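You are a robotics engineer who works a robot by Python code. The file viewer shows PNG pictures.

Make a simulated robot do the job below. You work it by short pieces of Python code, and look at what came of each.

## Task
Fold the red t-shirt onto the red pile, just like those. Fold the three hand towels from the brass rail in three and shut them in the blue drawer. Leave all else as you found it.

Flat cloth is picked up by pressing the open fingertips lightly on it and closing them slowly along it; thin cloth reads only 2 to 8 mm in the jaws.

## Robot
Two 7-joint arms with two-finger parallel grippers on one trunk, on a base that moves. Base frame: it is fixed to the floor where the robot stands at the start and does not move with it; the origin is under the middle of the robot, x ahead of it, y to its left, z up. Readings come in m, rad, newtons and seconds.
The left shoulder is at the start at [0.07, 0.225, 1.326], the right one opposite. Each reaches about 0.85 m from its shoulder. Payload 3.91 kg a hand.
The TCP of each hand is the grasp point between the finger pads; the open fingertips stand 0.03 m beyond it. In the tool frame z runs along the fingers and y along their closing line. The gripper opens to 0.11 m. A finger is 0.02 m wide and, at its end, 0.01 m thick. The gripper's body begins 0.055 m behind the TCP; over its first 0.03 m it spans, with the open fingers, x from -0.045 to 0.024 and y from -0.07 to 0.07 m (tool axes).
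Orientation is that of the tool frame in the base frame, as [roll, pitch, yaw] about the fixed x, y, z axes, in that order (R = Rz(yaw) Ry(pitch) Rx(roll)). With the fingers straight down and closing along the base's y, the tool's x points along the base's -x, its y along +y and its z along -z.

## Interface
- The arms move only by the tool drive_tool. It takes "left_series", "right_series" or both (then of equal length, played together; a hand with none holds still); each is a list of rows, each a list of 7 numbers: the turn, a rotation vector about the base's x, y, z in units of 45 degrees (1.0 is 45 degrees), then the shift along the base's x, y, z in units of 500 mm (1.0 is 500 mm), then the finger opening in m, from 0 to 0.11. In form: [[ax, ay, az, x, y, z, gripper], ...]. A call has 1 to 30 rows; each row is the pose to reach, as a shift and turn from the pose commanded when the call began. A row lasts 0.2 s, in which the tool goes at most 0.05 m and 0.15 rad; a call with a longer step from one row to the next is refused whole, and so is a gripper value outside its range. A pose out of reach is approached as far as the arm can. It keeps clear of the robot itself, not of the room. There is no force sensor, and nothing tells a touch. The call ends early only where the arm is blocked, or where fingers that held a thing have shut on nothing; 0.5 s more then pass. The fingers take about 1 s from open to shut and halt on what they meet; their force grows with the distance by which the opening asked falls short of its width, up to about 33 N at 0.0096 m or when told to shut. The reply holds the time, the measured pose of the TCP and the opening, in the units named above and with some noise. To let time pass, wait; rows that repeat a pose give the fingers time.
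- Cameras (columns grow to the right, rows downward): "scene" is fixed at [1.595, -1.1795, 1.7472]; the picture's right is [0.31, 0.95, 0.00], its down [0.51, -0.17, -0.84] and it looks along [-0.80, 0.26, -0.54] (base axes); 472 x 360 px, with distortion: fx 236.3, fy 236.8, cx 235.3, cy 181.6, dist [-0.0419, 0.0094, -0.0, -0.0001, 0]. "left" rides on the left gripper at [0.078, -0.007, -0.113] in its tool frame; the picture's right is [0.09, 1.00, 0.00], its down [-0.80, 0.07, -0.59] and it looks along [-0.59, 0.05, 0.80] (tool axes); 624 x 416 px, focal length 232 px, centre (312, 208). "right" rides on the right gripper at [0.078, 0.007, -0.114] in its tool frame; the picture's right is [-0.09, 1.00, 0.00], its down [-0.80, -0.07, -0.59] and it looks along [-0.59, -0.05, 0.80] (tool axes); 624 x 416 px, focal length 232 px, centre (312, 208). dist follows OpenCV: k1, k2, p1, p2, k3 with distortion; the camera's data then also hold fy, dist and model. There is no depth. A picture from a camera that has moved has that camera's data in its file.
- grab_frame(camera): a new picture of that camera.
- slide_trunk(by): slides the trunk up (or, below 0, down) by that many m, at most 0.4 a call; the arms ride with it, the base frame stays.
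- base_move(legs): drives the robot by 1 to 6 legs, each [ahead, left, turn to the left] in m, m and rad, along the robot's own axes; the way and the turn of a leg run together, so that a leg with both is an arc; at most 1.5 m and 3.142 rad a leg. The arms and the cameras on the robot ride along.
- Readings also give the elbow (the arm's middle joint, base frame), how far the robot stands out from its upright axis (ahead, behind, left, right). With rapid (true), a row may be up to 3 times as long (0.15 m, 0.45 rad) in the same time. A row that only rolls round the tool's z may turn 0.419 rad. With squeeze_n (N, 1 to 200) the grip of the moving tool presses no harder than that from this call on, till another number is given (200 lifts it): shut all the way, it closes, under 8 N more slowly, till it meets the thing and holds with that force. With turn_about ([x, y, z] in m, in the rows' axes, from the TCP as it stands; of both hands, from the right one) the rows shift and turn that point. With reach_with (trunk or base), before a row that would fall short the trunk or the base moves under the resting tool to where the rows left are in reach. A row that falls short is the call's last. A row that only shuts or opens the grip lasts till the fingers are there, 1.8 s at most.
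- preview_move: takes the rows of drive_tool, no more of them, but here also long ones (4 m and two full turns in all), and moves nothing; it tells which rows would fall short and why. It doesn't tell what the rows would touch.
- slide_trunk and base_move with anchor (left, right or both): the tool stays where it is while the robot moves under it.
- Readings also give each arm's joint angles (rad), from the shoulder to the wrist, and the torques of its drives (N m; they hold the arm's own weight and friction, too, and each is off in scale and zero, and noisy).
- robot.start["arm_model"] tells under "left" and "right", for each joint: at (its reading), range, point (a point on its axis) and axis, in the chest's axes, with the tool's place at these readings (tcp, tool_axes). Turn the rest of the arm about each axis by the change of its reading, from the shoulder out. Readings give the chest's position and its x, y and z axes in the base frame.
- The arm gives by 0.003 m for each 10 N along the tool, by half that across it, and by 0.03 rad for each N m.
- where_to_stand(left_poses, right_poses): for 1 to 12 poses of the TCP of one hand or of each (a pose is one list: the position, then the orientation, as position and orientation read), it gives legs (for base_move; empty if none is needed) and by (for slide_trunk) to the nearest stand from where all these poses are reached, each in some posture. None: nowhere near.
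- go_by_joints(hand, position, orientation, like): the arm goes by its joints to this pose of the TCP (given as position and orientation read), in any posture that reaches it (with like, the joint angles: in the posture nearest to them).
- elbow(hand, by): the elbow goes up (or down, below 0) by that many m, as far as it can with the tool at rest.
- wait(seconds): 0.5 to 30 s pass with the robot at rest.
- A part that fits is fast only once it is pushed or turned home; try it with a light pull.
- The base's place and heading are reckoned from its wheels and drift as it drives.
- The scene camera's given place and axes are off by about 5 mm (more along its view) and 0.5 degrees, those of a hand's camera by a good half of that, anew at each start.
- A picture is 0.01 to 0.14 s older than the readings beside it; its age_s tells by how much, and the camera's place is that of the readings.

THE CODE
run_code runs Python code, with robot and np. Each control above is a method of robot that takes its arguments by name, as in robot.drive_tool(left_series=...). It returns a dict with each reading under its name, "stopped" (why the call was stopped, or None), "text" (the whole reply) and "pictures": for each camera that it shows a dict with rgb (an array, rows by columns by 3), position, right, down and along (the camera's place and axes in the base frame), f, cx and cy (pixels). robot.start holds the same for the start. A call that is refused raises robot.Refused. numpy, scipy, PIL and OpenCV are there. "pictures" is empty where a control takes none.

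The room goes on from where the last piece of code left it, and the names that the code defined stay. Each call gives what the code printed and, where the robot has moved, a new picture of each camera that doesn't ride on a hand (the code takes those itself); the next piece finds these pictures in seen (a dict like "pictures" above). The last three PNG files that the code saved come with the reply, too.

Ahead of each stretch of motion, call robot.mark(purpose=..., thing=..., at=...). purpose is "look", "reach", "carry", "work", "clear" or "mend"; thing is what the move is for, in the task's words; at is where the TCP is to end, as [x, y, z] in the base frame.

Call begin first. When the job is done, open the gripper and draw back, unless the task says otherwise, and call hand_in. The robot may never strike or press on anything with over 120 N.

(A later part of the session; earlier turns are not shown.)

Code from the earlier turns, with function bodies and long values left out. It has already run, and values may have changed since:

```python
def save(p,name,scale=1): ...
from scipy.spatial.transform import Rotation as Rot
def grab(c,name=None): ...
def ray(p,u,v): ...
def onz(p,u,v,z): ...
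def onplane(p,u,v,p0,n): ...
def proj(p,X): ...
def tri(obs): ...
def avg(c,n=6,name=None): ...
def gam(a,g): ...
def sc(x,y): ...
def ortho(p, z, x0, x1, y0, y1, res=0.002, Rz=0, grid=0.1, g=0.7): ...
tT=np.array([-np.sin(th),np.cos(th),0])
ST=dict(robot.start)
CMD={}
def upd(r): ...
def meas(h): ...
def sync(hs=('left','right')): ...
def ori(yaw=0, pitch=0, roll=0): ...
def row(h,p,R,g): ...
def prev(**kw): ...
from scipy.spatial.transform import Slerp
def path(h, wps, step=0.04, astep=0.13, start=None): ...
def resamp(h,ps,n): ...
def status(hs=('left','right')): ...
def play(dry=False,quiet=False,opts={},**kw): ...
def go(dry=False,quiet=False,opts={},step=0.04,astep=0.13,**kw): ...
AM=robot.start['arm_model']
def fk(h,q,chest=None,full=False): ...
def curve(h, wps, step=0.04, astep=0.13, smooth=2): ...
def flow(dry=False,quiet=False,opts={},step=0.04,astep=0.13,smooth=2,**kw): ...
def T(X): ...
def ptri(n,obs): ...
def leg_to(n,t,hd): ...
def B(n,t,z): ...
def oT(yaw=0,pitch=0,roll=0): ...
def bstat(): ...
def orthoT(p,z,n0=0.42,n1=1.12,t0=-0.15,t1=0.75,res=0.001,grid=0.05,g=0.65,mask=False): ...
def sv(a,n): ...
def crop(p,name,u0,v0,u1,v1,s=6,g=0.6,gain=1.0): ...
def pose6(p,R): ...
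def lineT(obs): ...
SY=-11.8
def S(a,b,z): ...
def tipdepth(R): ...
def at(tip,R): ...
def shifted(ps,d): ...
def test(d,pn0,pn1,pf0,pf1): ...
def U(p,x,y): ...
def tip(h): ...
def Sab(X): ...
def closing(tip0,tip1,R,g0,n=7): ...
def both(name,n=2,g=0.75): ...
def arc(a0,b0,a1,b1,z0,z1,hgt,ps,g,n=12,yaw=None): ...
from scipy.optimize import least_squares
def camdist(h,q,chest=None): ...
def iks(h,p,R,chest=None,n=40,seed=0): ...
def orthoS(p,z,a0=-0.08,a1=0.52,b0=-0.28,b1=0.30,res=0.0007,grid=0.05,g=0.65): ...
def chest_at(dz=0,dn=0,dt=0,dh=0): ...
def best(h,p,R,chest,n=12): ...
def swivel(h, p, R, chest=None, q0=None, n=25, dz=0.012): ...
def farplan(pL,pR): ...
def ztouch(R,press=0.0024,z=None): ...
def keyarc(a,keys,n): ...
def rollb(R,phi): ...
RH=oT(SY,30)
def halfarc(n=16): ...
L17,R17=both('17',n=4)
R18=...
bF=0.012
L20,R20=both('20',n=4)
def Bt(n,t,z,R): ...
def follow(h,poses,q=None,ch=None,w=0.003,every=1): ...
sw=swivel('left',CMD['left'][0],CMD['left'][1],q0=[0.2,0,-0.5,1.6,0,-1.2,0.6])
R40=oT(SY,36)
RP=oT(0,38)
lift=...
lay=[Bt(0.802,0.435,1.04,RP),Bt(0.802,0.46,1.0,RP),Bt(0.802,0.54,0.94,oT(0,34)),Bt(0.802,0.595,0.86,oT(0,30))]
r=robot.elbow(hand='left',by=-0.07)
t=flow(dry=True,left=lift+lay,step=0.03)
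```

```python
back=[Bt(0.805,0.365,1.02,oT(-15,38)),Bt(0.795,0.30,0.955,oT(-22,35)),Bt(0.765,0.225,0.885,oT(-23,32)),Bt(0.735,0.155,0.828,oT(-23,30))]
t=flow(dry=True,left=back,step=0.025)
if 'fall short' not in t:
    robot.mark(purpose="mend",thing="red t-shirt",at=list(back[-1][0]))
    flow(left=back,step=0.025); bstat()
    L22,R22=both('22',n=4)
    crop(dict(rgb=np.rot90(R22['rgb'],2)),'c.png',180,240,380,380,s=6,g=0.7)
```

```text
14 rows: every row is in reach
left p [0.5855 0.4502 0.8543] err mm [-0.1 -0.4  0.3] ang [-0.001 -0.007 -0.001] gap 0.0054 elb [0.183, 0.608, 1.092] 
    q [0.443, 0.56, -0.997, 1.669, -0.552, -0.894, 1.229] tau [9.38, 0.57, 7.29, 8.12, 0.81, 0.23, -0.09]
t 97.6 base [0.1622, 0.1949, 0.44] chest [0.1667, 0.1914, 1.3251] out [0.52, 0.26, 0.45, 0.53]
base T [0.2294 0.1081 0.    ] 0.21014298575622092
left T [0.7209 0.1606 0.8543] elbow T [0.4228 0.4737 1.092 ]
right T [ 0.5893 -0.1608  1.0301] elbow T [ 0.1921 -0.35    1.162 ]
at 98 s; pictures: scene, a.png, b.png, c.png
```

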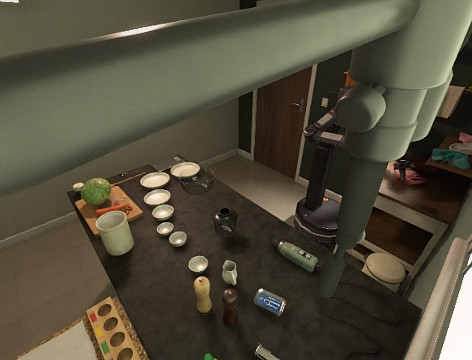

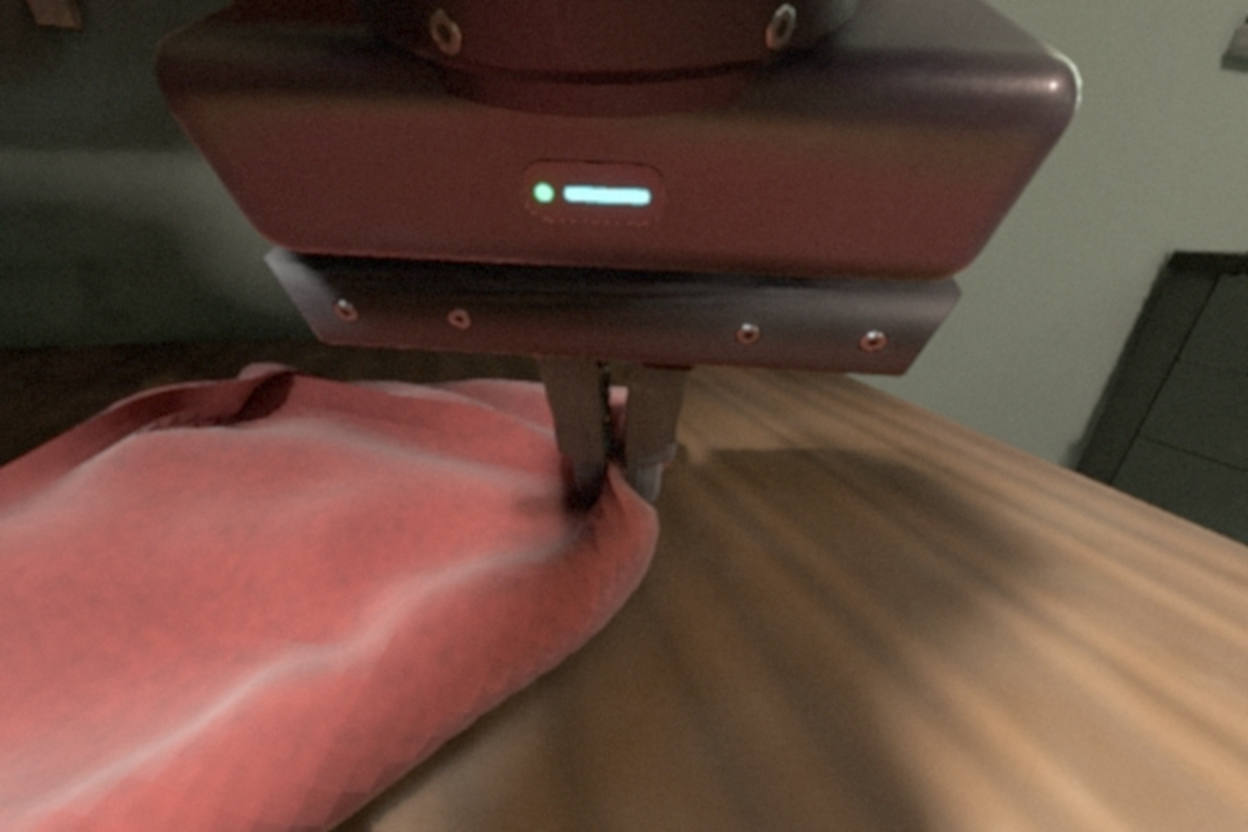

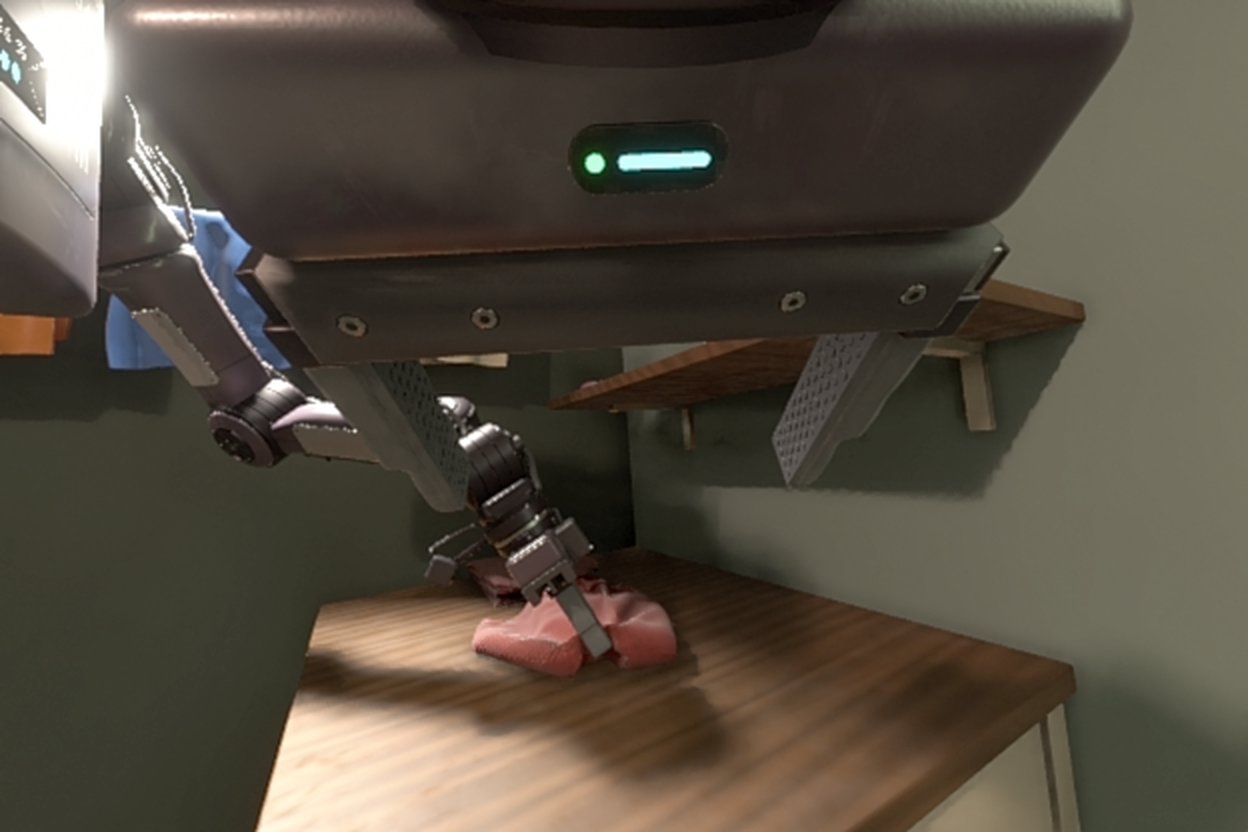

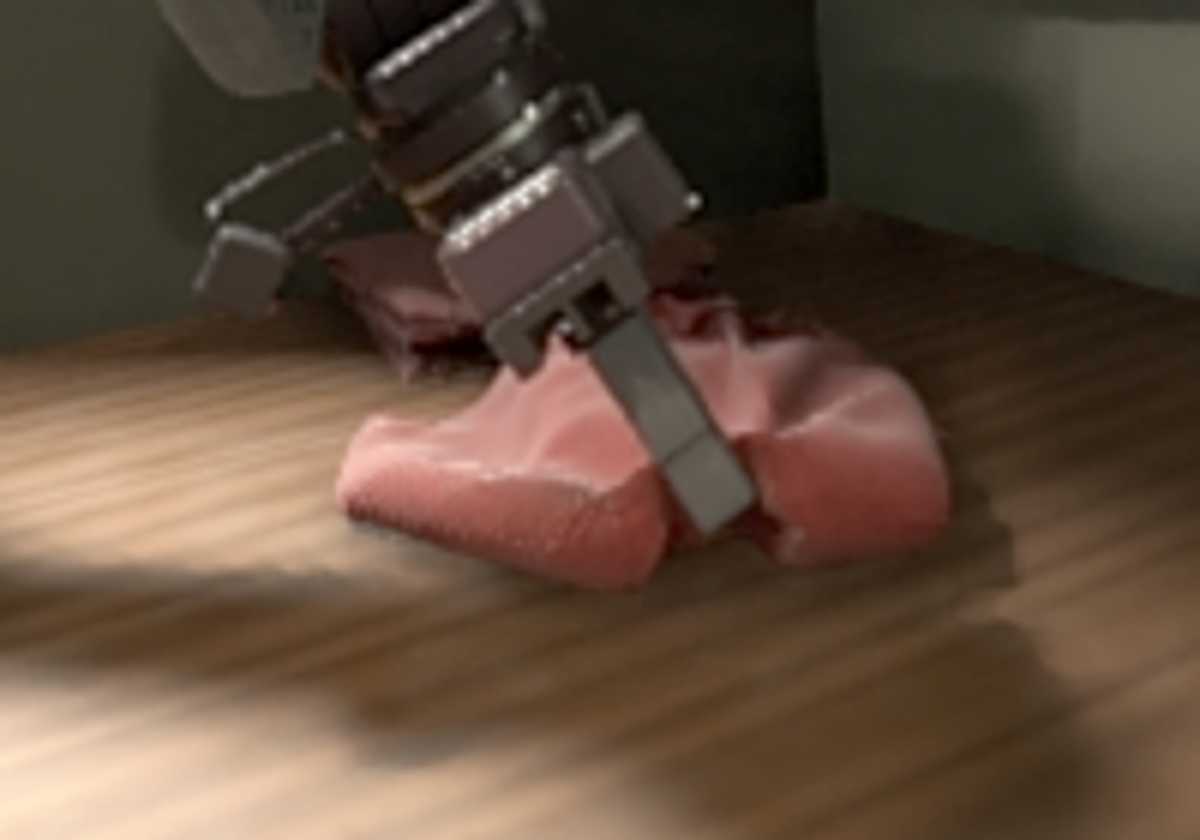

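```python
Rv=oT(-10,34)
robot.mark(purpose="mend",thing="red t-shirt",at=list(at(B(0.66,0.26,0.99),Rv)))
go(left=[(None,None,0.04)],quiet=True)
W=dict(left=[(at(B(0.72,0.16,0.90),oT(-20,30)),oT(-20,30),0.07),(at(B(0.64,0.26,0.99),Rv),Rv,0.11)])
t=flow(dry=True,**W)
if 'fall short' not in t:
    flow(**W); bstat()
    L23,R23=both('23',n=6)
    sv(orthoT(L23,0.815,0.5,1.0,0.0,0.55,res=0.0006),'c.png')
```

```text
6 rows: every row is in reach
left p [0.4535 0.5017 1.0149] err mm [-0.5 -0.1  0. ] ang [ 0.001 -0.001 -0.005] gap 0.1096 elb [0.109, 0.658, 1.138] 
    q [0.304, 0.867, -0.564, 2.379, -1.443, -1.021, 2.227] tau [6.97, 4.55, 5.82, 5.11, 0.76, -0.46, -0.06]
t 100.3 base [0.1622, 0.1949, 0.44] chest [0.1656, 0.192, 1.3254] out [0.43, 0.26, 0.52, 0.53]
base T [0.2294 0.1081 0.    ] 0.21014298575622092
left T [0.623  0.263  1.0149] elbow T [0.3769 0.5503 1.138 ]
right T [ 0.5892 -0.1601  1.0305] elbow T [ 0.193  -0.3504  1.1621]
at 100 s; pictures: scene, a.png, b.png, c.png
```

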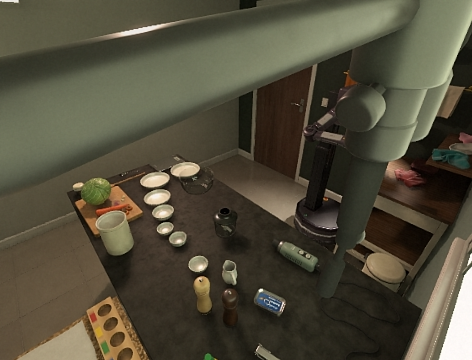

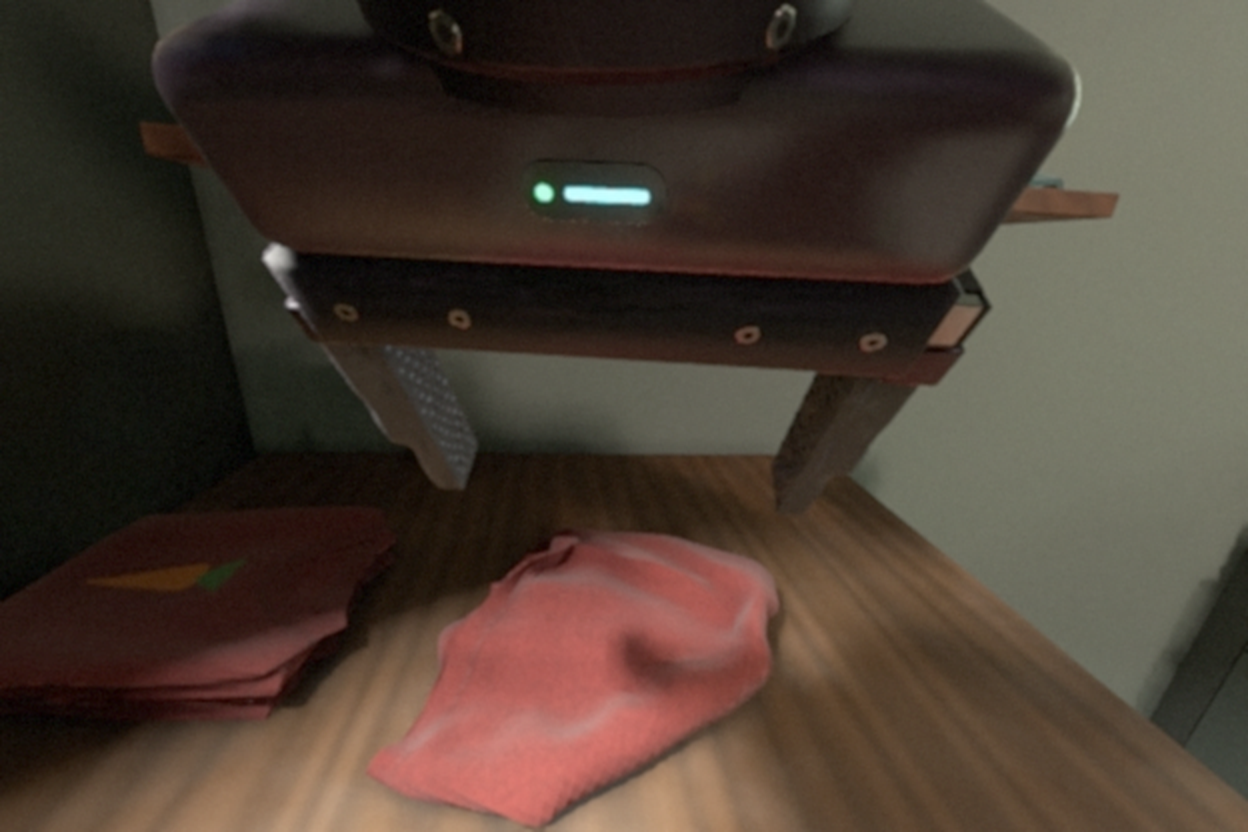

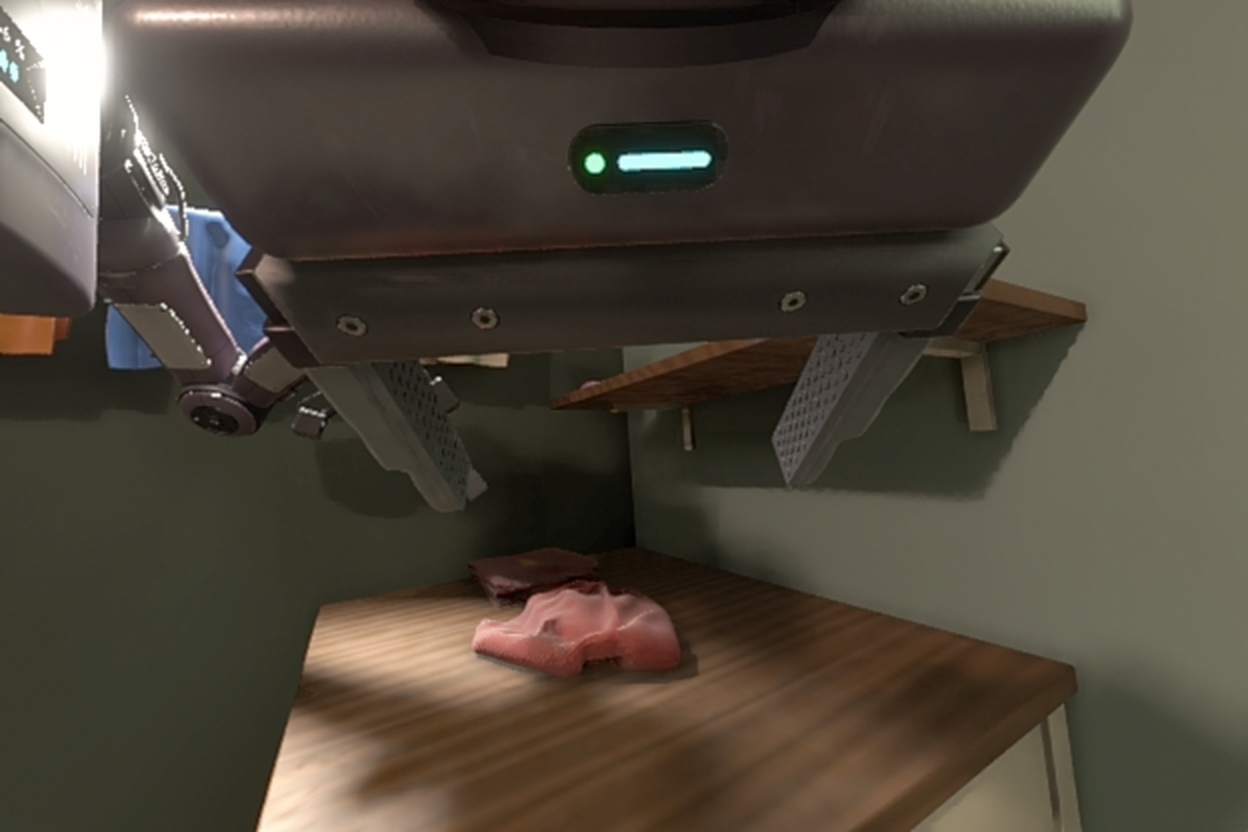

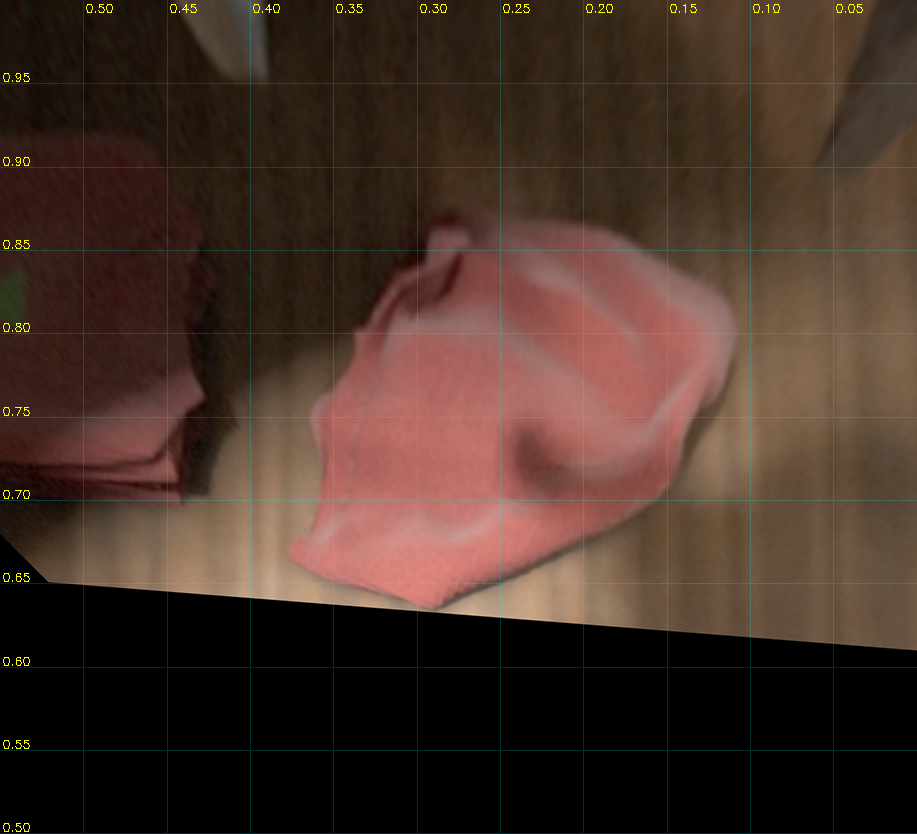

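```python
RLn=oT(-20,28); RRf=oT(42,40)
W=dict(left=[(at(B(0.675,0.352,0.865),RLn),RLn,0.04)],right=[(at(B(0.72,0.08,0.96),oT(50,48)),oT(50,48),0.07),(at(B(0.815,0.255,0.895),RRf),RRf,0.04)])
t=flow(dry=True,**W)
if 'fall short' not in t:
    robot.mark(purpose="mend",thing="red t-shirt",at=list(at(B(0.68,0.355,0.806),RLn)))
    flow(**W); bstat()
    L24,R24=both('24',n=6)
```

```text
12 rows: every row is in reach
left p [0.4489 0.6044 0.8914] err mm [-0.1  1.3 -0.1] ang [-0.002  0.002 -0.004] gap 0.0403 elb [0.048, 0.681, 1.193] 
    q [0.113, 1.141, -0.646, 1.997, -0.679, -0.59, 1.382] tau [6.29, 9.1, 7.82, 5.65, 1.11, -0.02, -0.14]
right p [0.6235 0.5587 0.918 ] err mm [0.2 0.9 0. ] ang [-0. -0. -0.] gap 0.0397 elb [0.464, 0.105, 1.077] 
    q [0.546, -0.019, -0.817, 1.222, -0.426, -0.845, 0.583] tau [17.11, -6.35, 5.62, 8.38, 0.54, 0.75, -0.02]
t 103.8 base [0.1622, 0.1949, 0.44] chest [0.1663, 0.1951, 1.3255] out [0.61, 0.26, 0.57, 0.29]
base T [0.2294 0.1081 0.    ] 0.21014298575622092
left T [0.6623 0.3581 0.8914] elbow T [0.3313 0.5969 1.193 ]
right T [0.8012 0.2429 0.918 ] elbow T [ 0.4649 -0.1009  1.077 ]
at 106 s; pictures: scene, a.png, b.png
```

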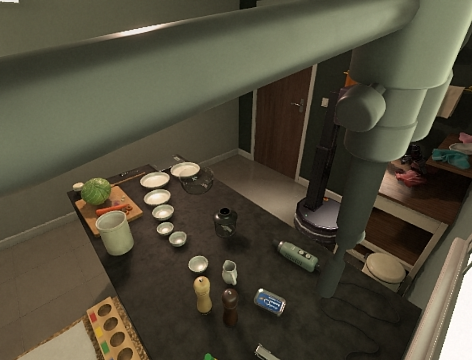

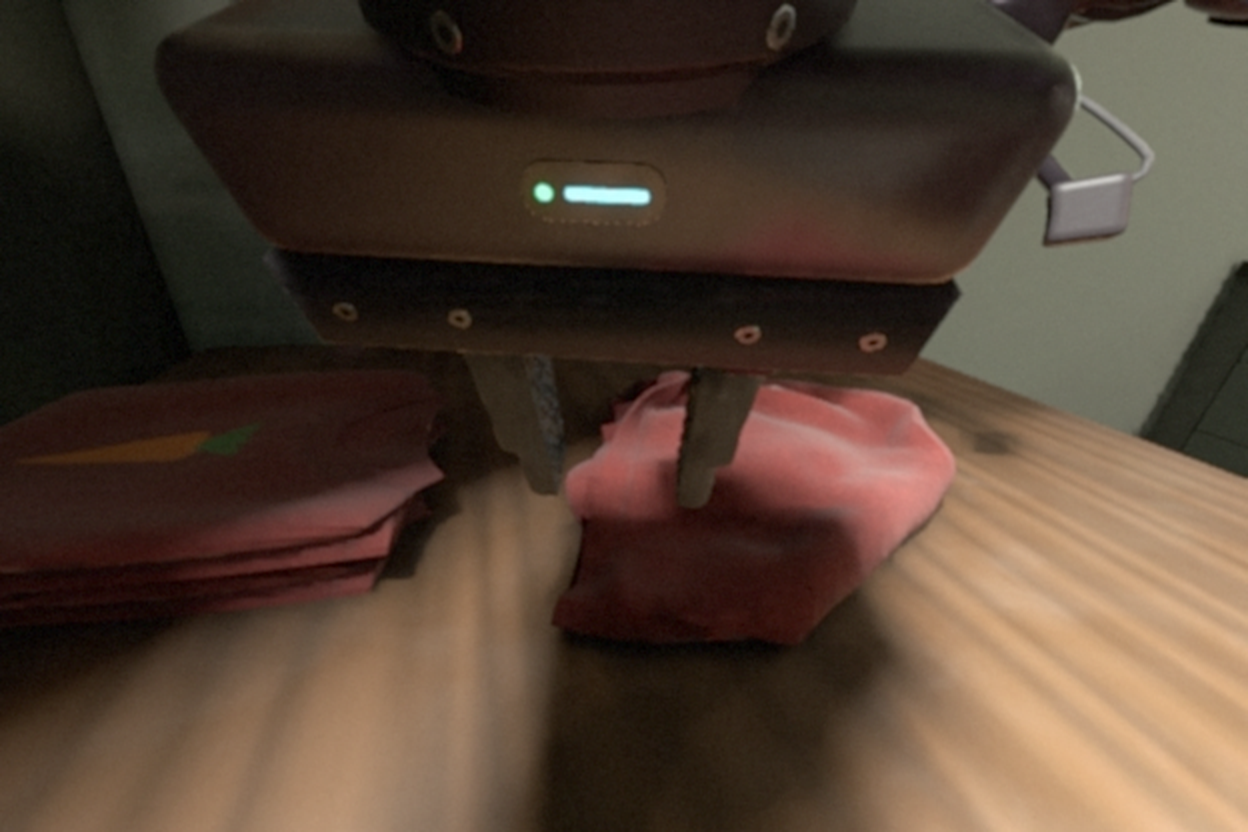

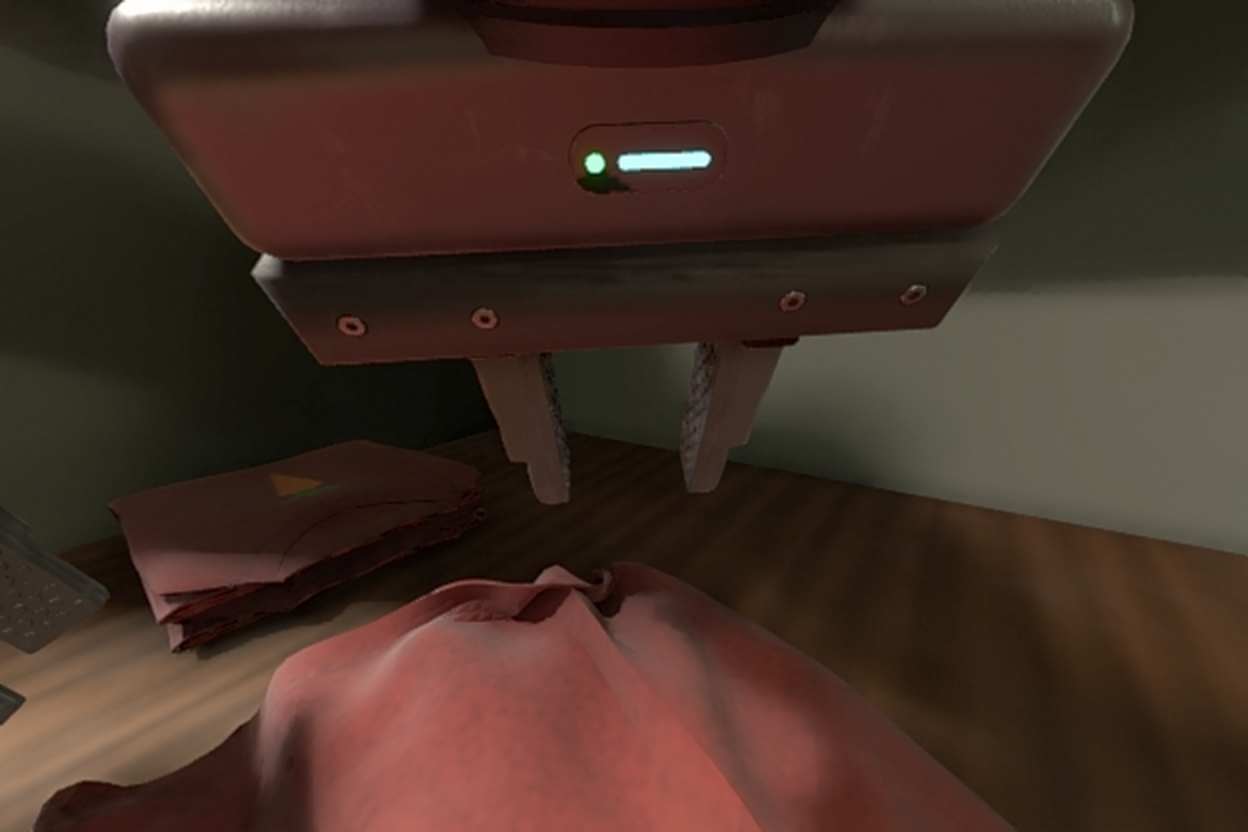

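```python
ptri('near hem corner',[U(L23,368,771),U(L24,553,622)])
ptri('near side fold',[U(L23,535,826),U(L24,798,642)])
ptri('peak',[U(L23,562,536),U(R24,555,567)])
ptri('peak b',[U(L23,562,536),U(R24,555,567),U(L24,675,373)])
ptri('hem bump',[U(L23,442,635),U(R24,283,660),U(L24,568,480)])
ptri('hem curl start',[U(L23,492,588),U(R24,438,590)])
crop(dict(rgb=np.rot90(avg('right',10)['rgb'],2)),'a.png',190,260,370,350,s=7,g=0.55)
crop(dict(rgb=np.rot90(L23['rgb'],2)),'b.png',200,250,380,340,s=7,g=0.7)
sv(orthoT(L24,0.806,0.6,0.8,0.25,0.45,res=0.0004,grid=0.02,g=0.5),'c.png')
```

```text
near hem corner [0.4476 0.6271 0.8068] T [0.6707 0.3792 0.8068] [array([-0. ,  0.1]), array([-0. , -0.1])]
near side fold [0.4564 0.5356 0.8071] T [0.64   0.2926 0.8071] [array([0. , 0.6]), array([-0.3, -0.5])]
peak [0.6092 0.5964 0.8557] T [0.8042 0.283  0.8557] [array([0.1, 0.4]), array([ 0.2, -0.9])]
peak b [0.609  0.5959 0.8544] T [0.8038 0.2827 0.8544] [array([-0.1, -0.4]), array([ 0.1, -2.7]), array([0.7, 1.9])]
hem bump [0.5125 0.6361 0.8287] T [0.7333 0.3599 0.8287] [array([ 2.8, -2.2]), array([-2.9,  1.7]), array([-2.8,  1.3])]
hem curl start [0.5656 0.6317 0.835 ] T [0.7796 0.3335 0.835 ] [array([0.6, 3.8]), array([ 2. , -6.6])]
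at 106 s; pictures: a.png, b.png, c.png
```

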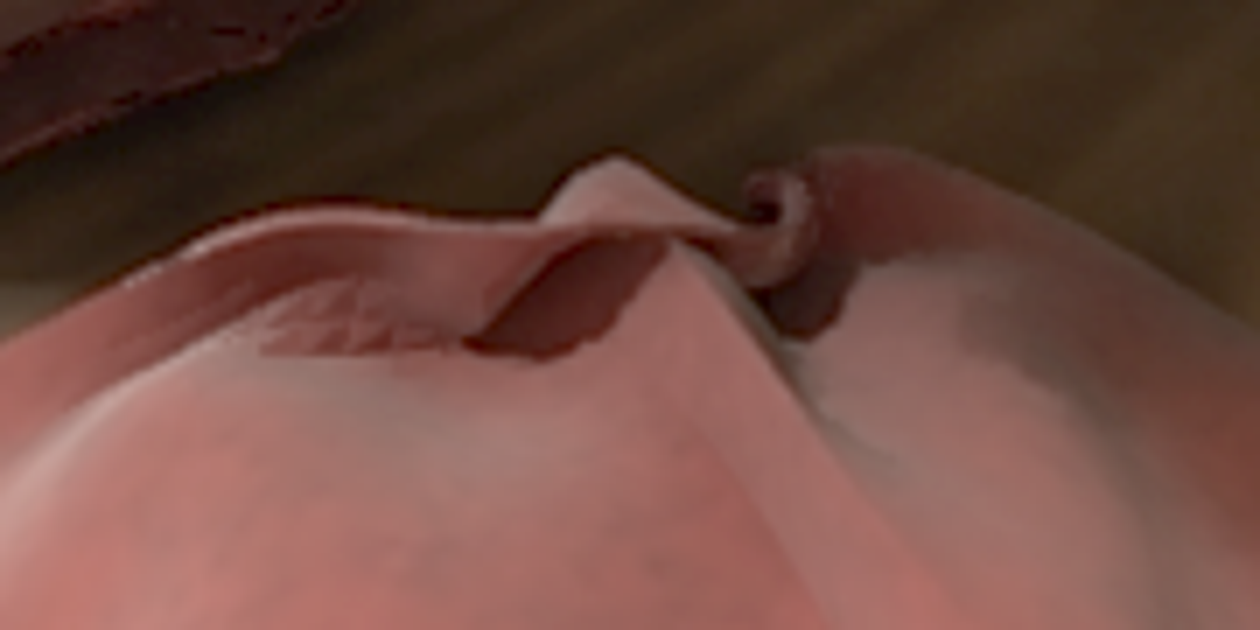

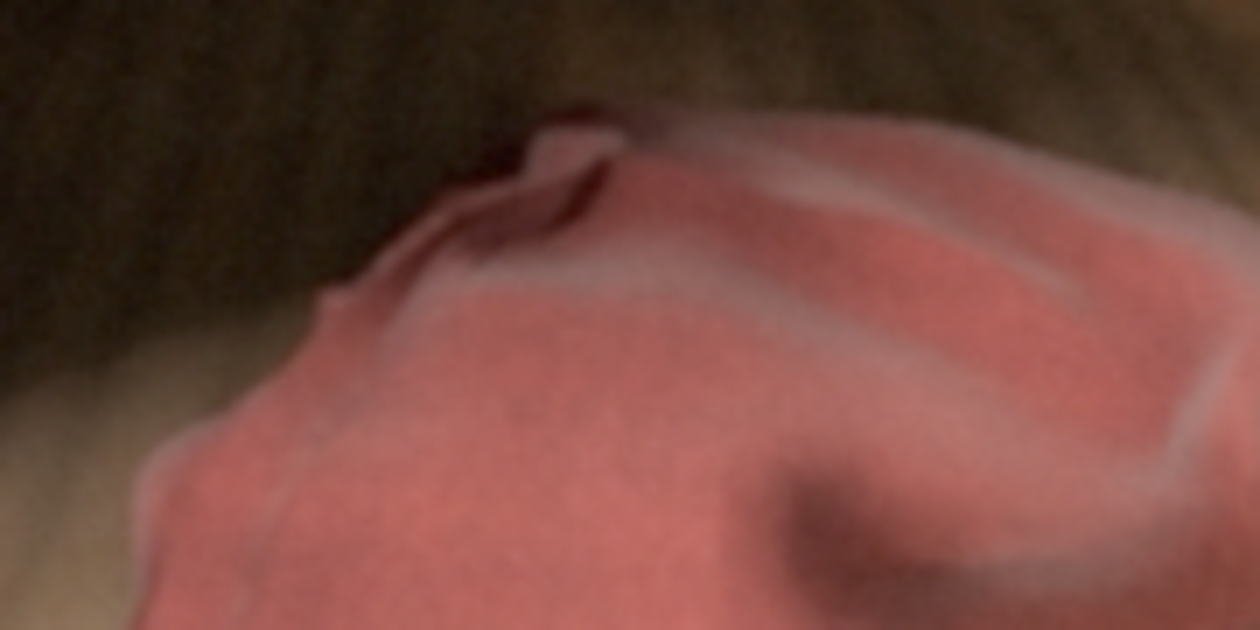

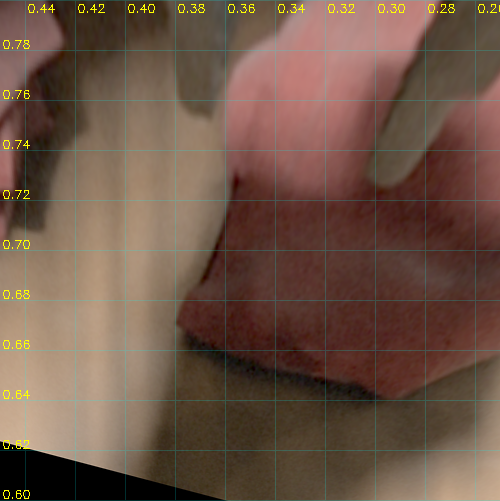

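```python
zl=ztouch(RLn)
aP=B(0.342,0.94,0)
pL0=B(0.679,0.345,zl); pR0=B(0.812,0.284,0.836)
go(left=[(at(pL0+[0,0,0.01],RLn),RLn,0.038,0.02),(at(pL0,RLn),RLn,0.038,0.006)],right=[(at(pR0+[0,0,0.02],RRf),RRf,0.05,0.02),(at(pR0,RRf),RRf,0.05,0.01)])
pl=closing(pL0,pL0-0.008*aP,RLn,0.038); pr=closing(pR0,pR0,RRf,0.05)
play(left=pl+[pl[-1]],right=pr+[pr[-1]])
L25,R25=both('25',n=4,g=0.6)
```

```text
left p [0.4559 0.5993 0.8332] err mm [0.4 0.9 2.8] ang [-0.001 -0.003 -0.004] gap 0.0374 elb [0.057, 0.663, 1.158] 
    q [0.099, 1.014, -0.728, 1.831, -0.513, -0.586, 1.19] tau [4.51, 9.52, 4.6, 3.69, 0.16, -0.13, -0.1]
right p [0.608  0.5829 0.8589] err mm [-0.4  0.1 -0.1] ang [-0.002  0.002 -0.001] gap 0.0496 elb [0.455, 0.135, 1.084] 
    q [0.576, -0.119, -0.92, 0.956, -0.274, -0.684, 0.522] tau [17.46, -7.22, 4.3, 8.41, 0.71, 0.87, -0.09]
t 107.9 base [0.1622, 0.1949, 0.44] chest [0.1654, 0.1942, 1.3257] out [0.61, 0.26, 0.55, 0.28]
left p [0.4571 0.5916 0.8332] err mm [0.9 1.2 2.8] ang [ 0.005 -0.003  0.001] gap 0.0062 elb [0.0581, 0.661, 1.155] 
    q [0.096, 1.002, -0.735, 1.847, -0.504, -0.62, 1.19] tau [3.89, 7.36, 4.09, 5.31, 0.04, 0.19, -0.09]
right p [0.6079 0.5835 0.8593] err mm [-0.5  0.7  0.3] ang [ 0.004 -0.    -0.001] gap 0.0035 elb [0.455, 0.133, 1.083] 
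    q [0.572, -0.113, -0.922, 0.965, -0.269, -0.681, 0.52] tau [16.36, -6.48, 4.43, 8.71, 0.7, 0.82, -0.06]
t 110.3 base [0.1622, 0.1949, 0.44] chest [0.1657, 0.1951, 1.3255] out [0.6, 0.26, 0.55, 0.28]
at 110 s; pictures: scene, a.png, b.png
```

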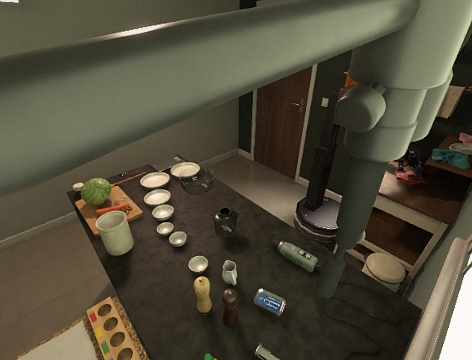

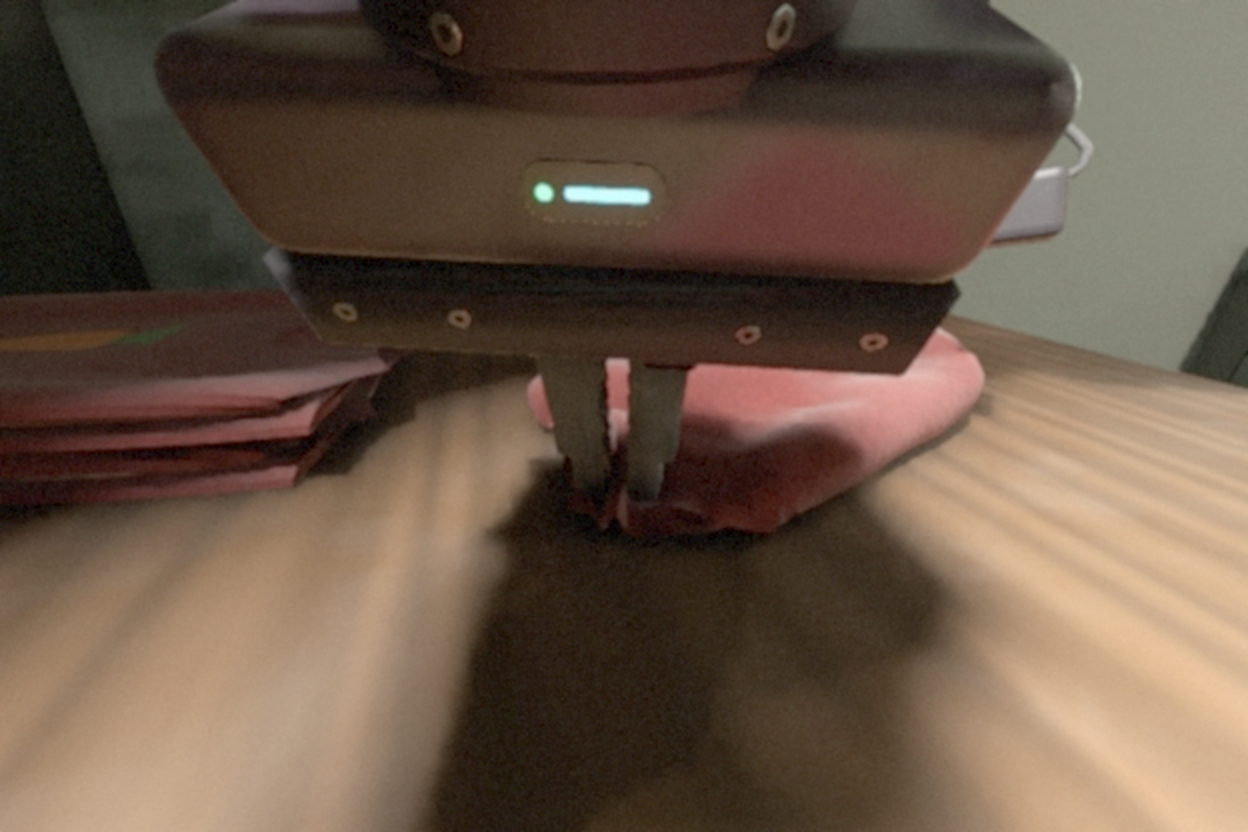

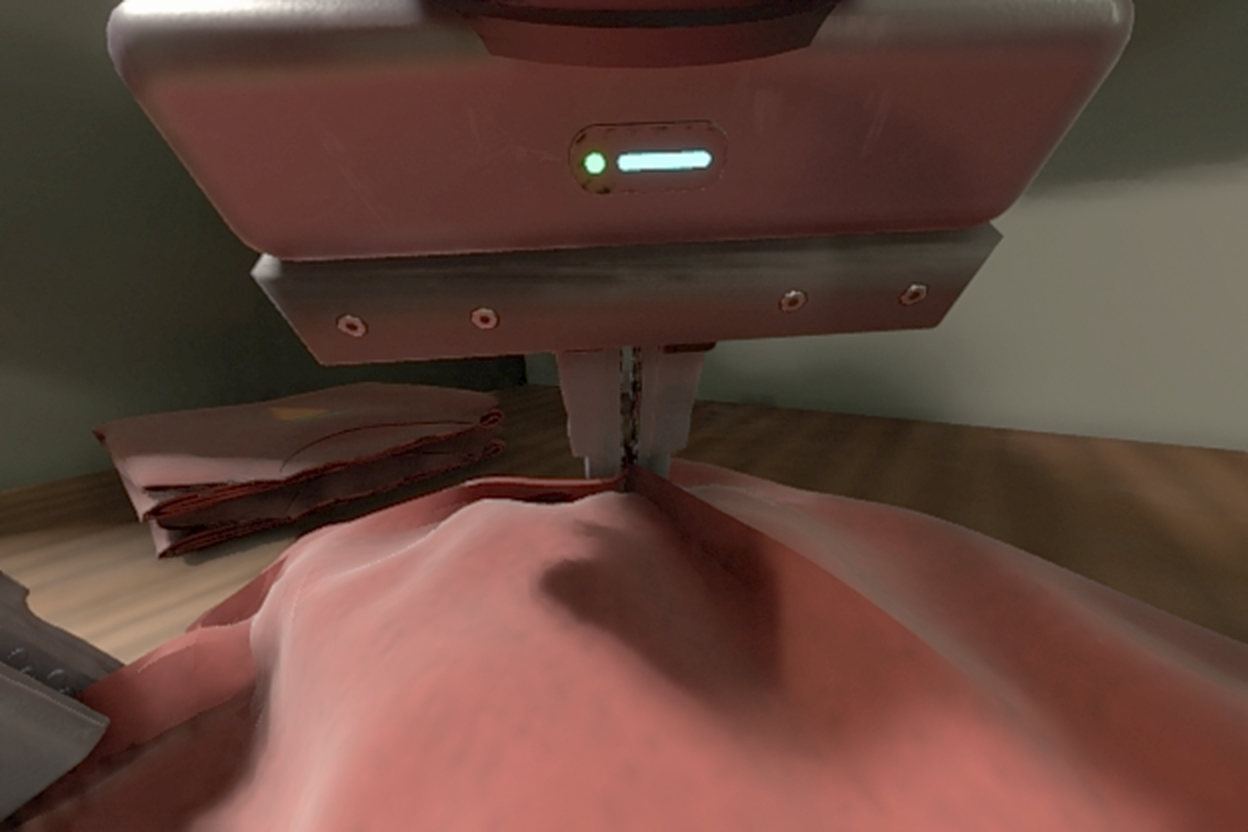

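```python
def arcP(p0,p1,hgt,Rs,n=16,g=0.0):
    sl=Slerp(np.linspace(0,1,len(Rs)),Rot.concatenate(Rs)); out=[]
    for i in range(1,n+1):
        ph=np.pi*i/n; s=(1-np.cos(ph))/2; R=sl(i/n)
        out.append((at(p0+(p1-p0)*s+np.array([0,0,hgt*np.sin(ph)]),R),R,g))
    return out
def rollh(R,yaw,phi): return Rot.from_rotvec(B(np.cos(np.radians(yaw)),np.sin(np.radians(yaw)),0)*np.radians(phi))*R
for rl in (25,15,5):
    UL=arcP(B(0.676,0.337,0.808),B(0.518,0.07,0.84),0.15,[RLn,rollh(oT(-26,28),-26,rl)],18)
    UR=arcP(B(0.812,0.284,0.836),B(0.665,-0.02,0.85),0.14,[RRf,oT(45,50),oT(45,58)],18)
    t=play(dry=True,left=UL,right=UR)
    if 'fall short' not in t: break
if 'fall short' not in t:
    robot.mark(purpose="mend",thing="red t-shirt",at=list(UL[-1][0]))
    play(left=UL[:10],right=UR[:10]); bstat()
    L26,R26=both('26',n=4,g=0.6)
    S1=avg('scene',8,'S1'); crop(S1,'c.png',370,135,472,225,s=8,g=0.6)
```

```text
18 rows: every row is in reach
left p [0.4383 0.4023 1.    ] err mm [-0.1 -0.9 -0.1] ang [-0.001 -0.003  0.   ] gap 0.003 elb [0.074, 0.513, 1.044] 
    q [-0.117, 0.391, -0.578, 2.386, -0.956, -1.684, 1.168] tau [3.8, -1.01, 1.3, 8.36, 0.43, -0.09, -0.12]
right p [0.6054 0.3807 1.0011] err mm [0.3 0.2 0.1] ang [ 0.002  0.    -0.002] gap 0.003 elb [0.418, -0.069, 1.054] 
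    q [0.126, 0.435, -0.473, 2.011, -0.745, -0.759, 0.744] tau [10.89, -0.94, 5.49, 7.91, 0.98, 0.76, -0.07]
t 115.1 base [0.1622, 0.1949, 0.44] chest [0.1662, 0.1925, 1.3258] out [0.51, 0.26, 0.4, 0.42]
base T [0.2294 0.1081 0.    ] 0.21014298575622092
left T [0.5673 0.1794 1.    ] elbow T [0.2839 0.4337 1.044 ]
right T [0.7096 0.0892 1.0011] elbow T [ 0.3497 -0.2392  1.054 ]
at 115 s; pictures: scene, a.png, b.png, c.png
```

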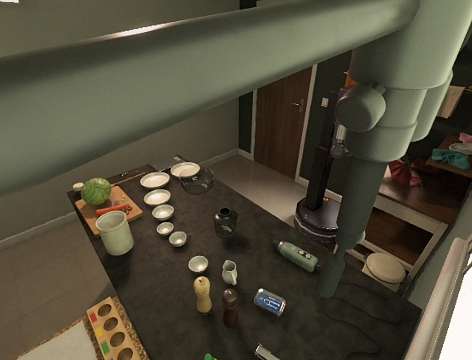

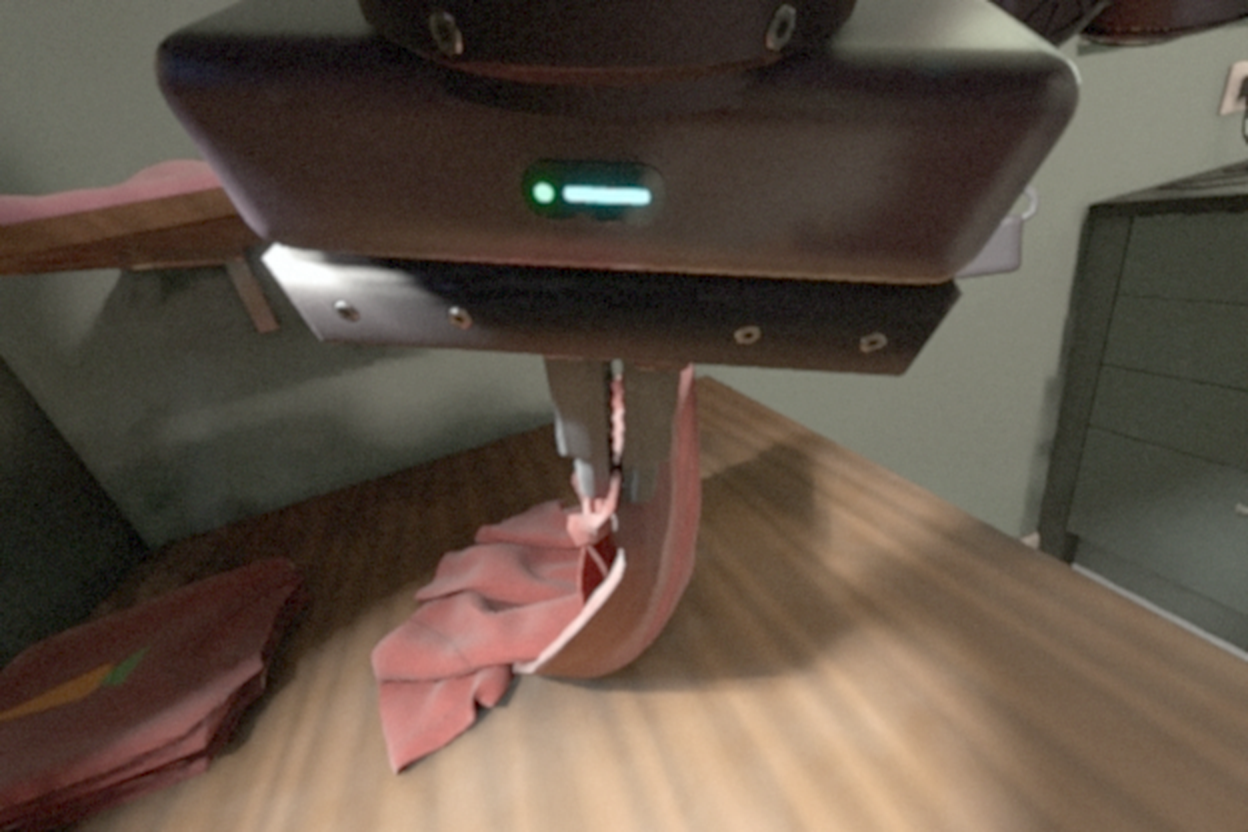

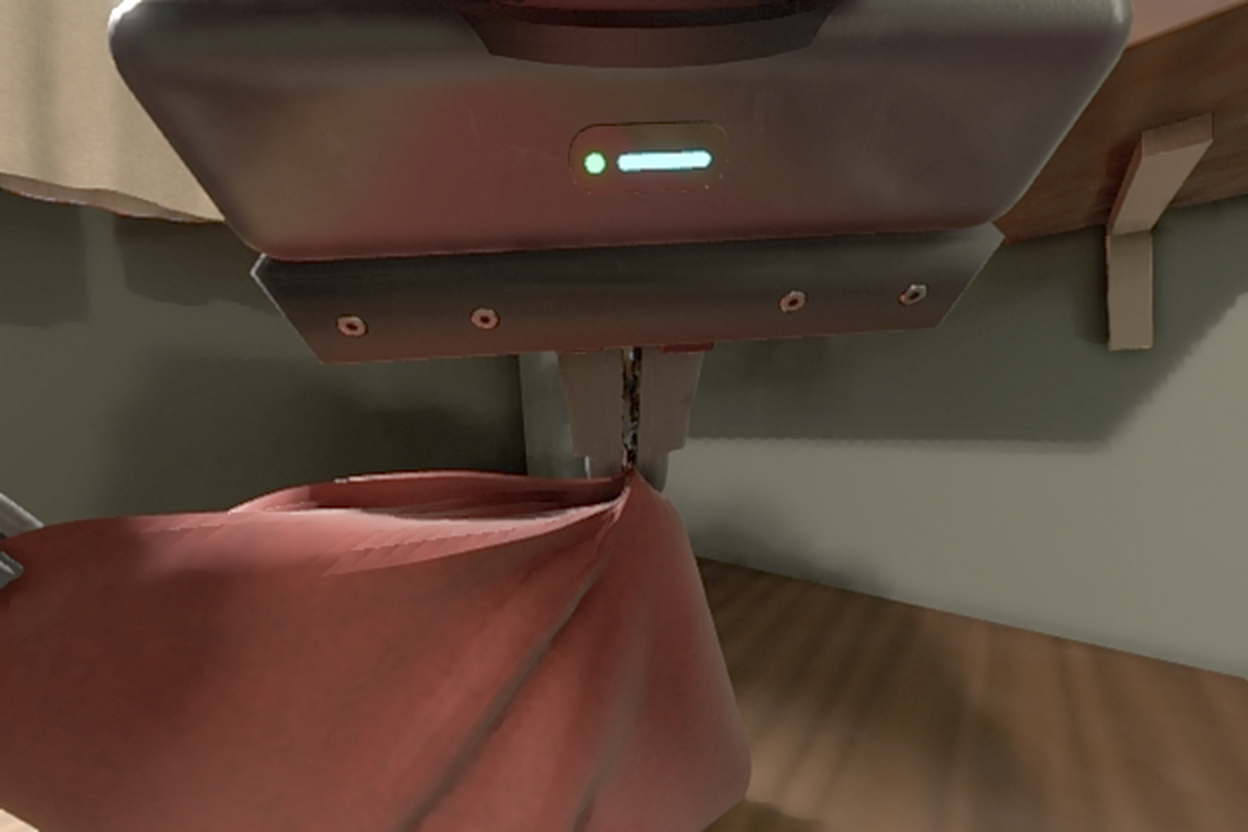

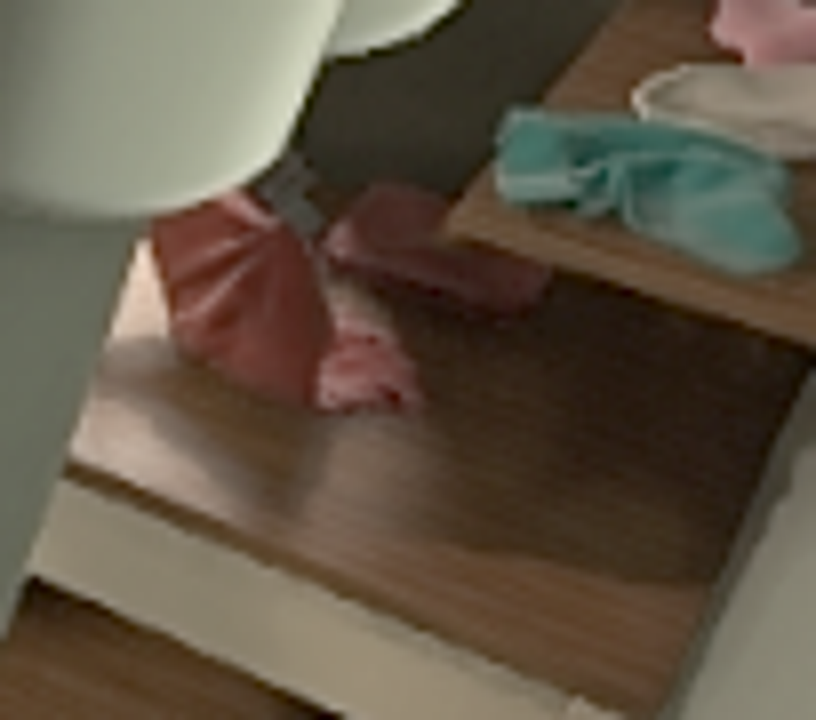

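```python
play(left=UL[10:],right=UR[10:]); bstat()
L27,R27=both('27',n=4,g=0.7)
S1=avg('scene',8,'S1'); crop(S1,'c.png',370,135,472,225,s=8,g=0.6)
```

```text
left p [0.4259 0.2712 0.8643] err mm [ 0.3 -0.2  0.3] ang [ 0.001  0.001 -0.002] gap 0.003 elb [0.226, 0.511, 1.053] 
    q [0.412, 0.195, -1.503, 1.768, -1.063, -1.815, 1.976] tau [4.67, -6.39, 3.88, 8.63, 0.19, -0.6, -0.17]
right p [0.603  0.2385 0.866 ] err mm [ 0.6 -0.5  0.1] ang [-0.     0.003  0.003] gap 0.003 elb [0.34, -0.173, 1.093] 
    q [-0.342, 0.663, -0.291, 1.848, -0.436, -0.117, 0.367] tau [5.43, 3.74, 7.36, 7.86, 1.1, 0.88, -0.09]
t 118.1 base [0.1622, 0.1949, 0.44] chest [0.1665, 0.1909, 1.3257] out [0.45, 0.26, 0.32, 0.48]
base T [0.2294 0.1081 0.    ] 0.21014298575622092
left T [0.5006 0.0658 0.8643] elbow T [0.4208 0.3676 1.053 ]
right T [ 0.6473 -0.0387  0.866 ] elbow T [ 0.235  -0.3005  1.093 ]
at 118 s; pictures: scene, a.png, b.png, c.png
```

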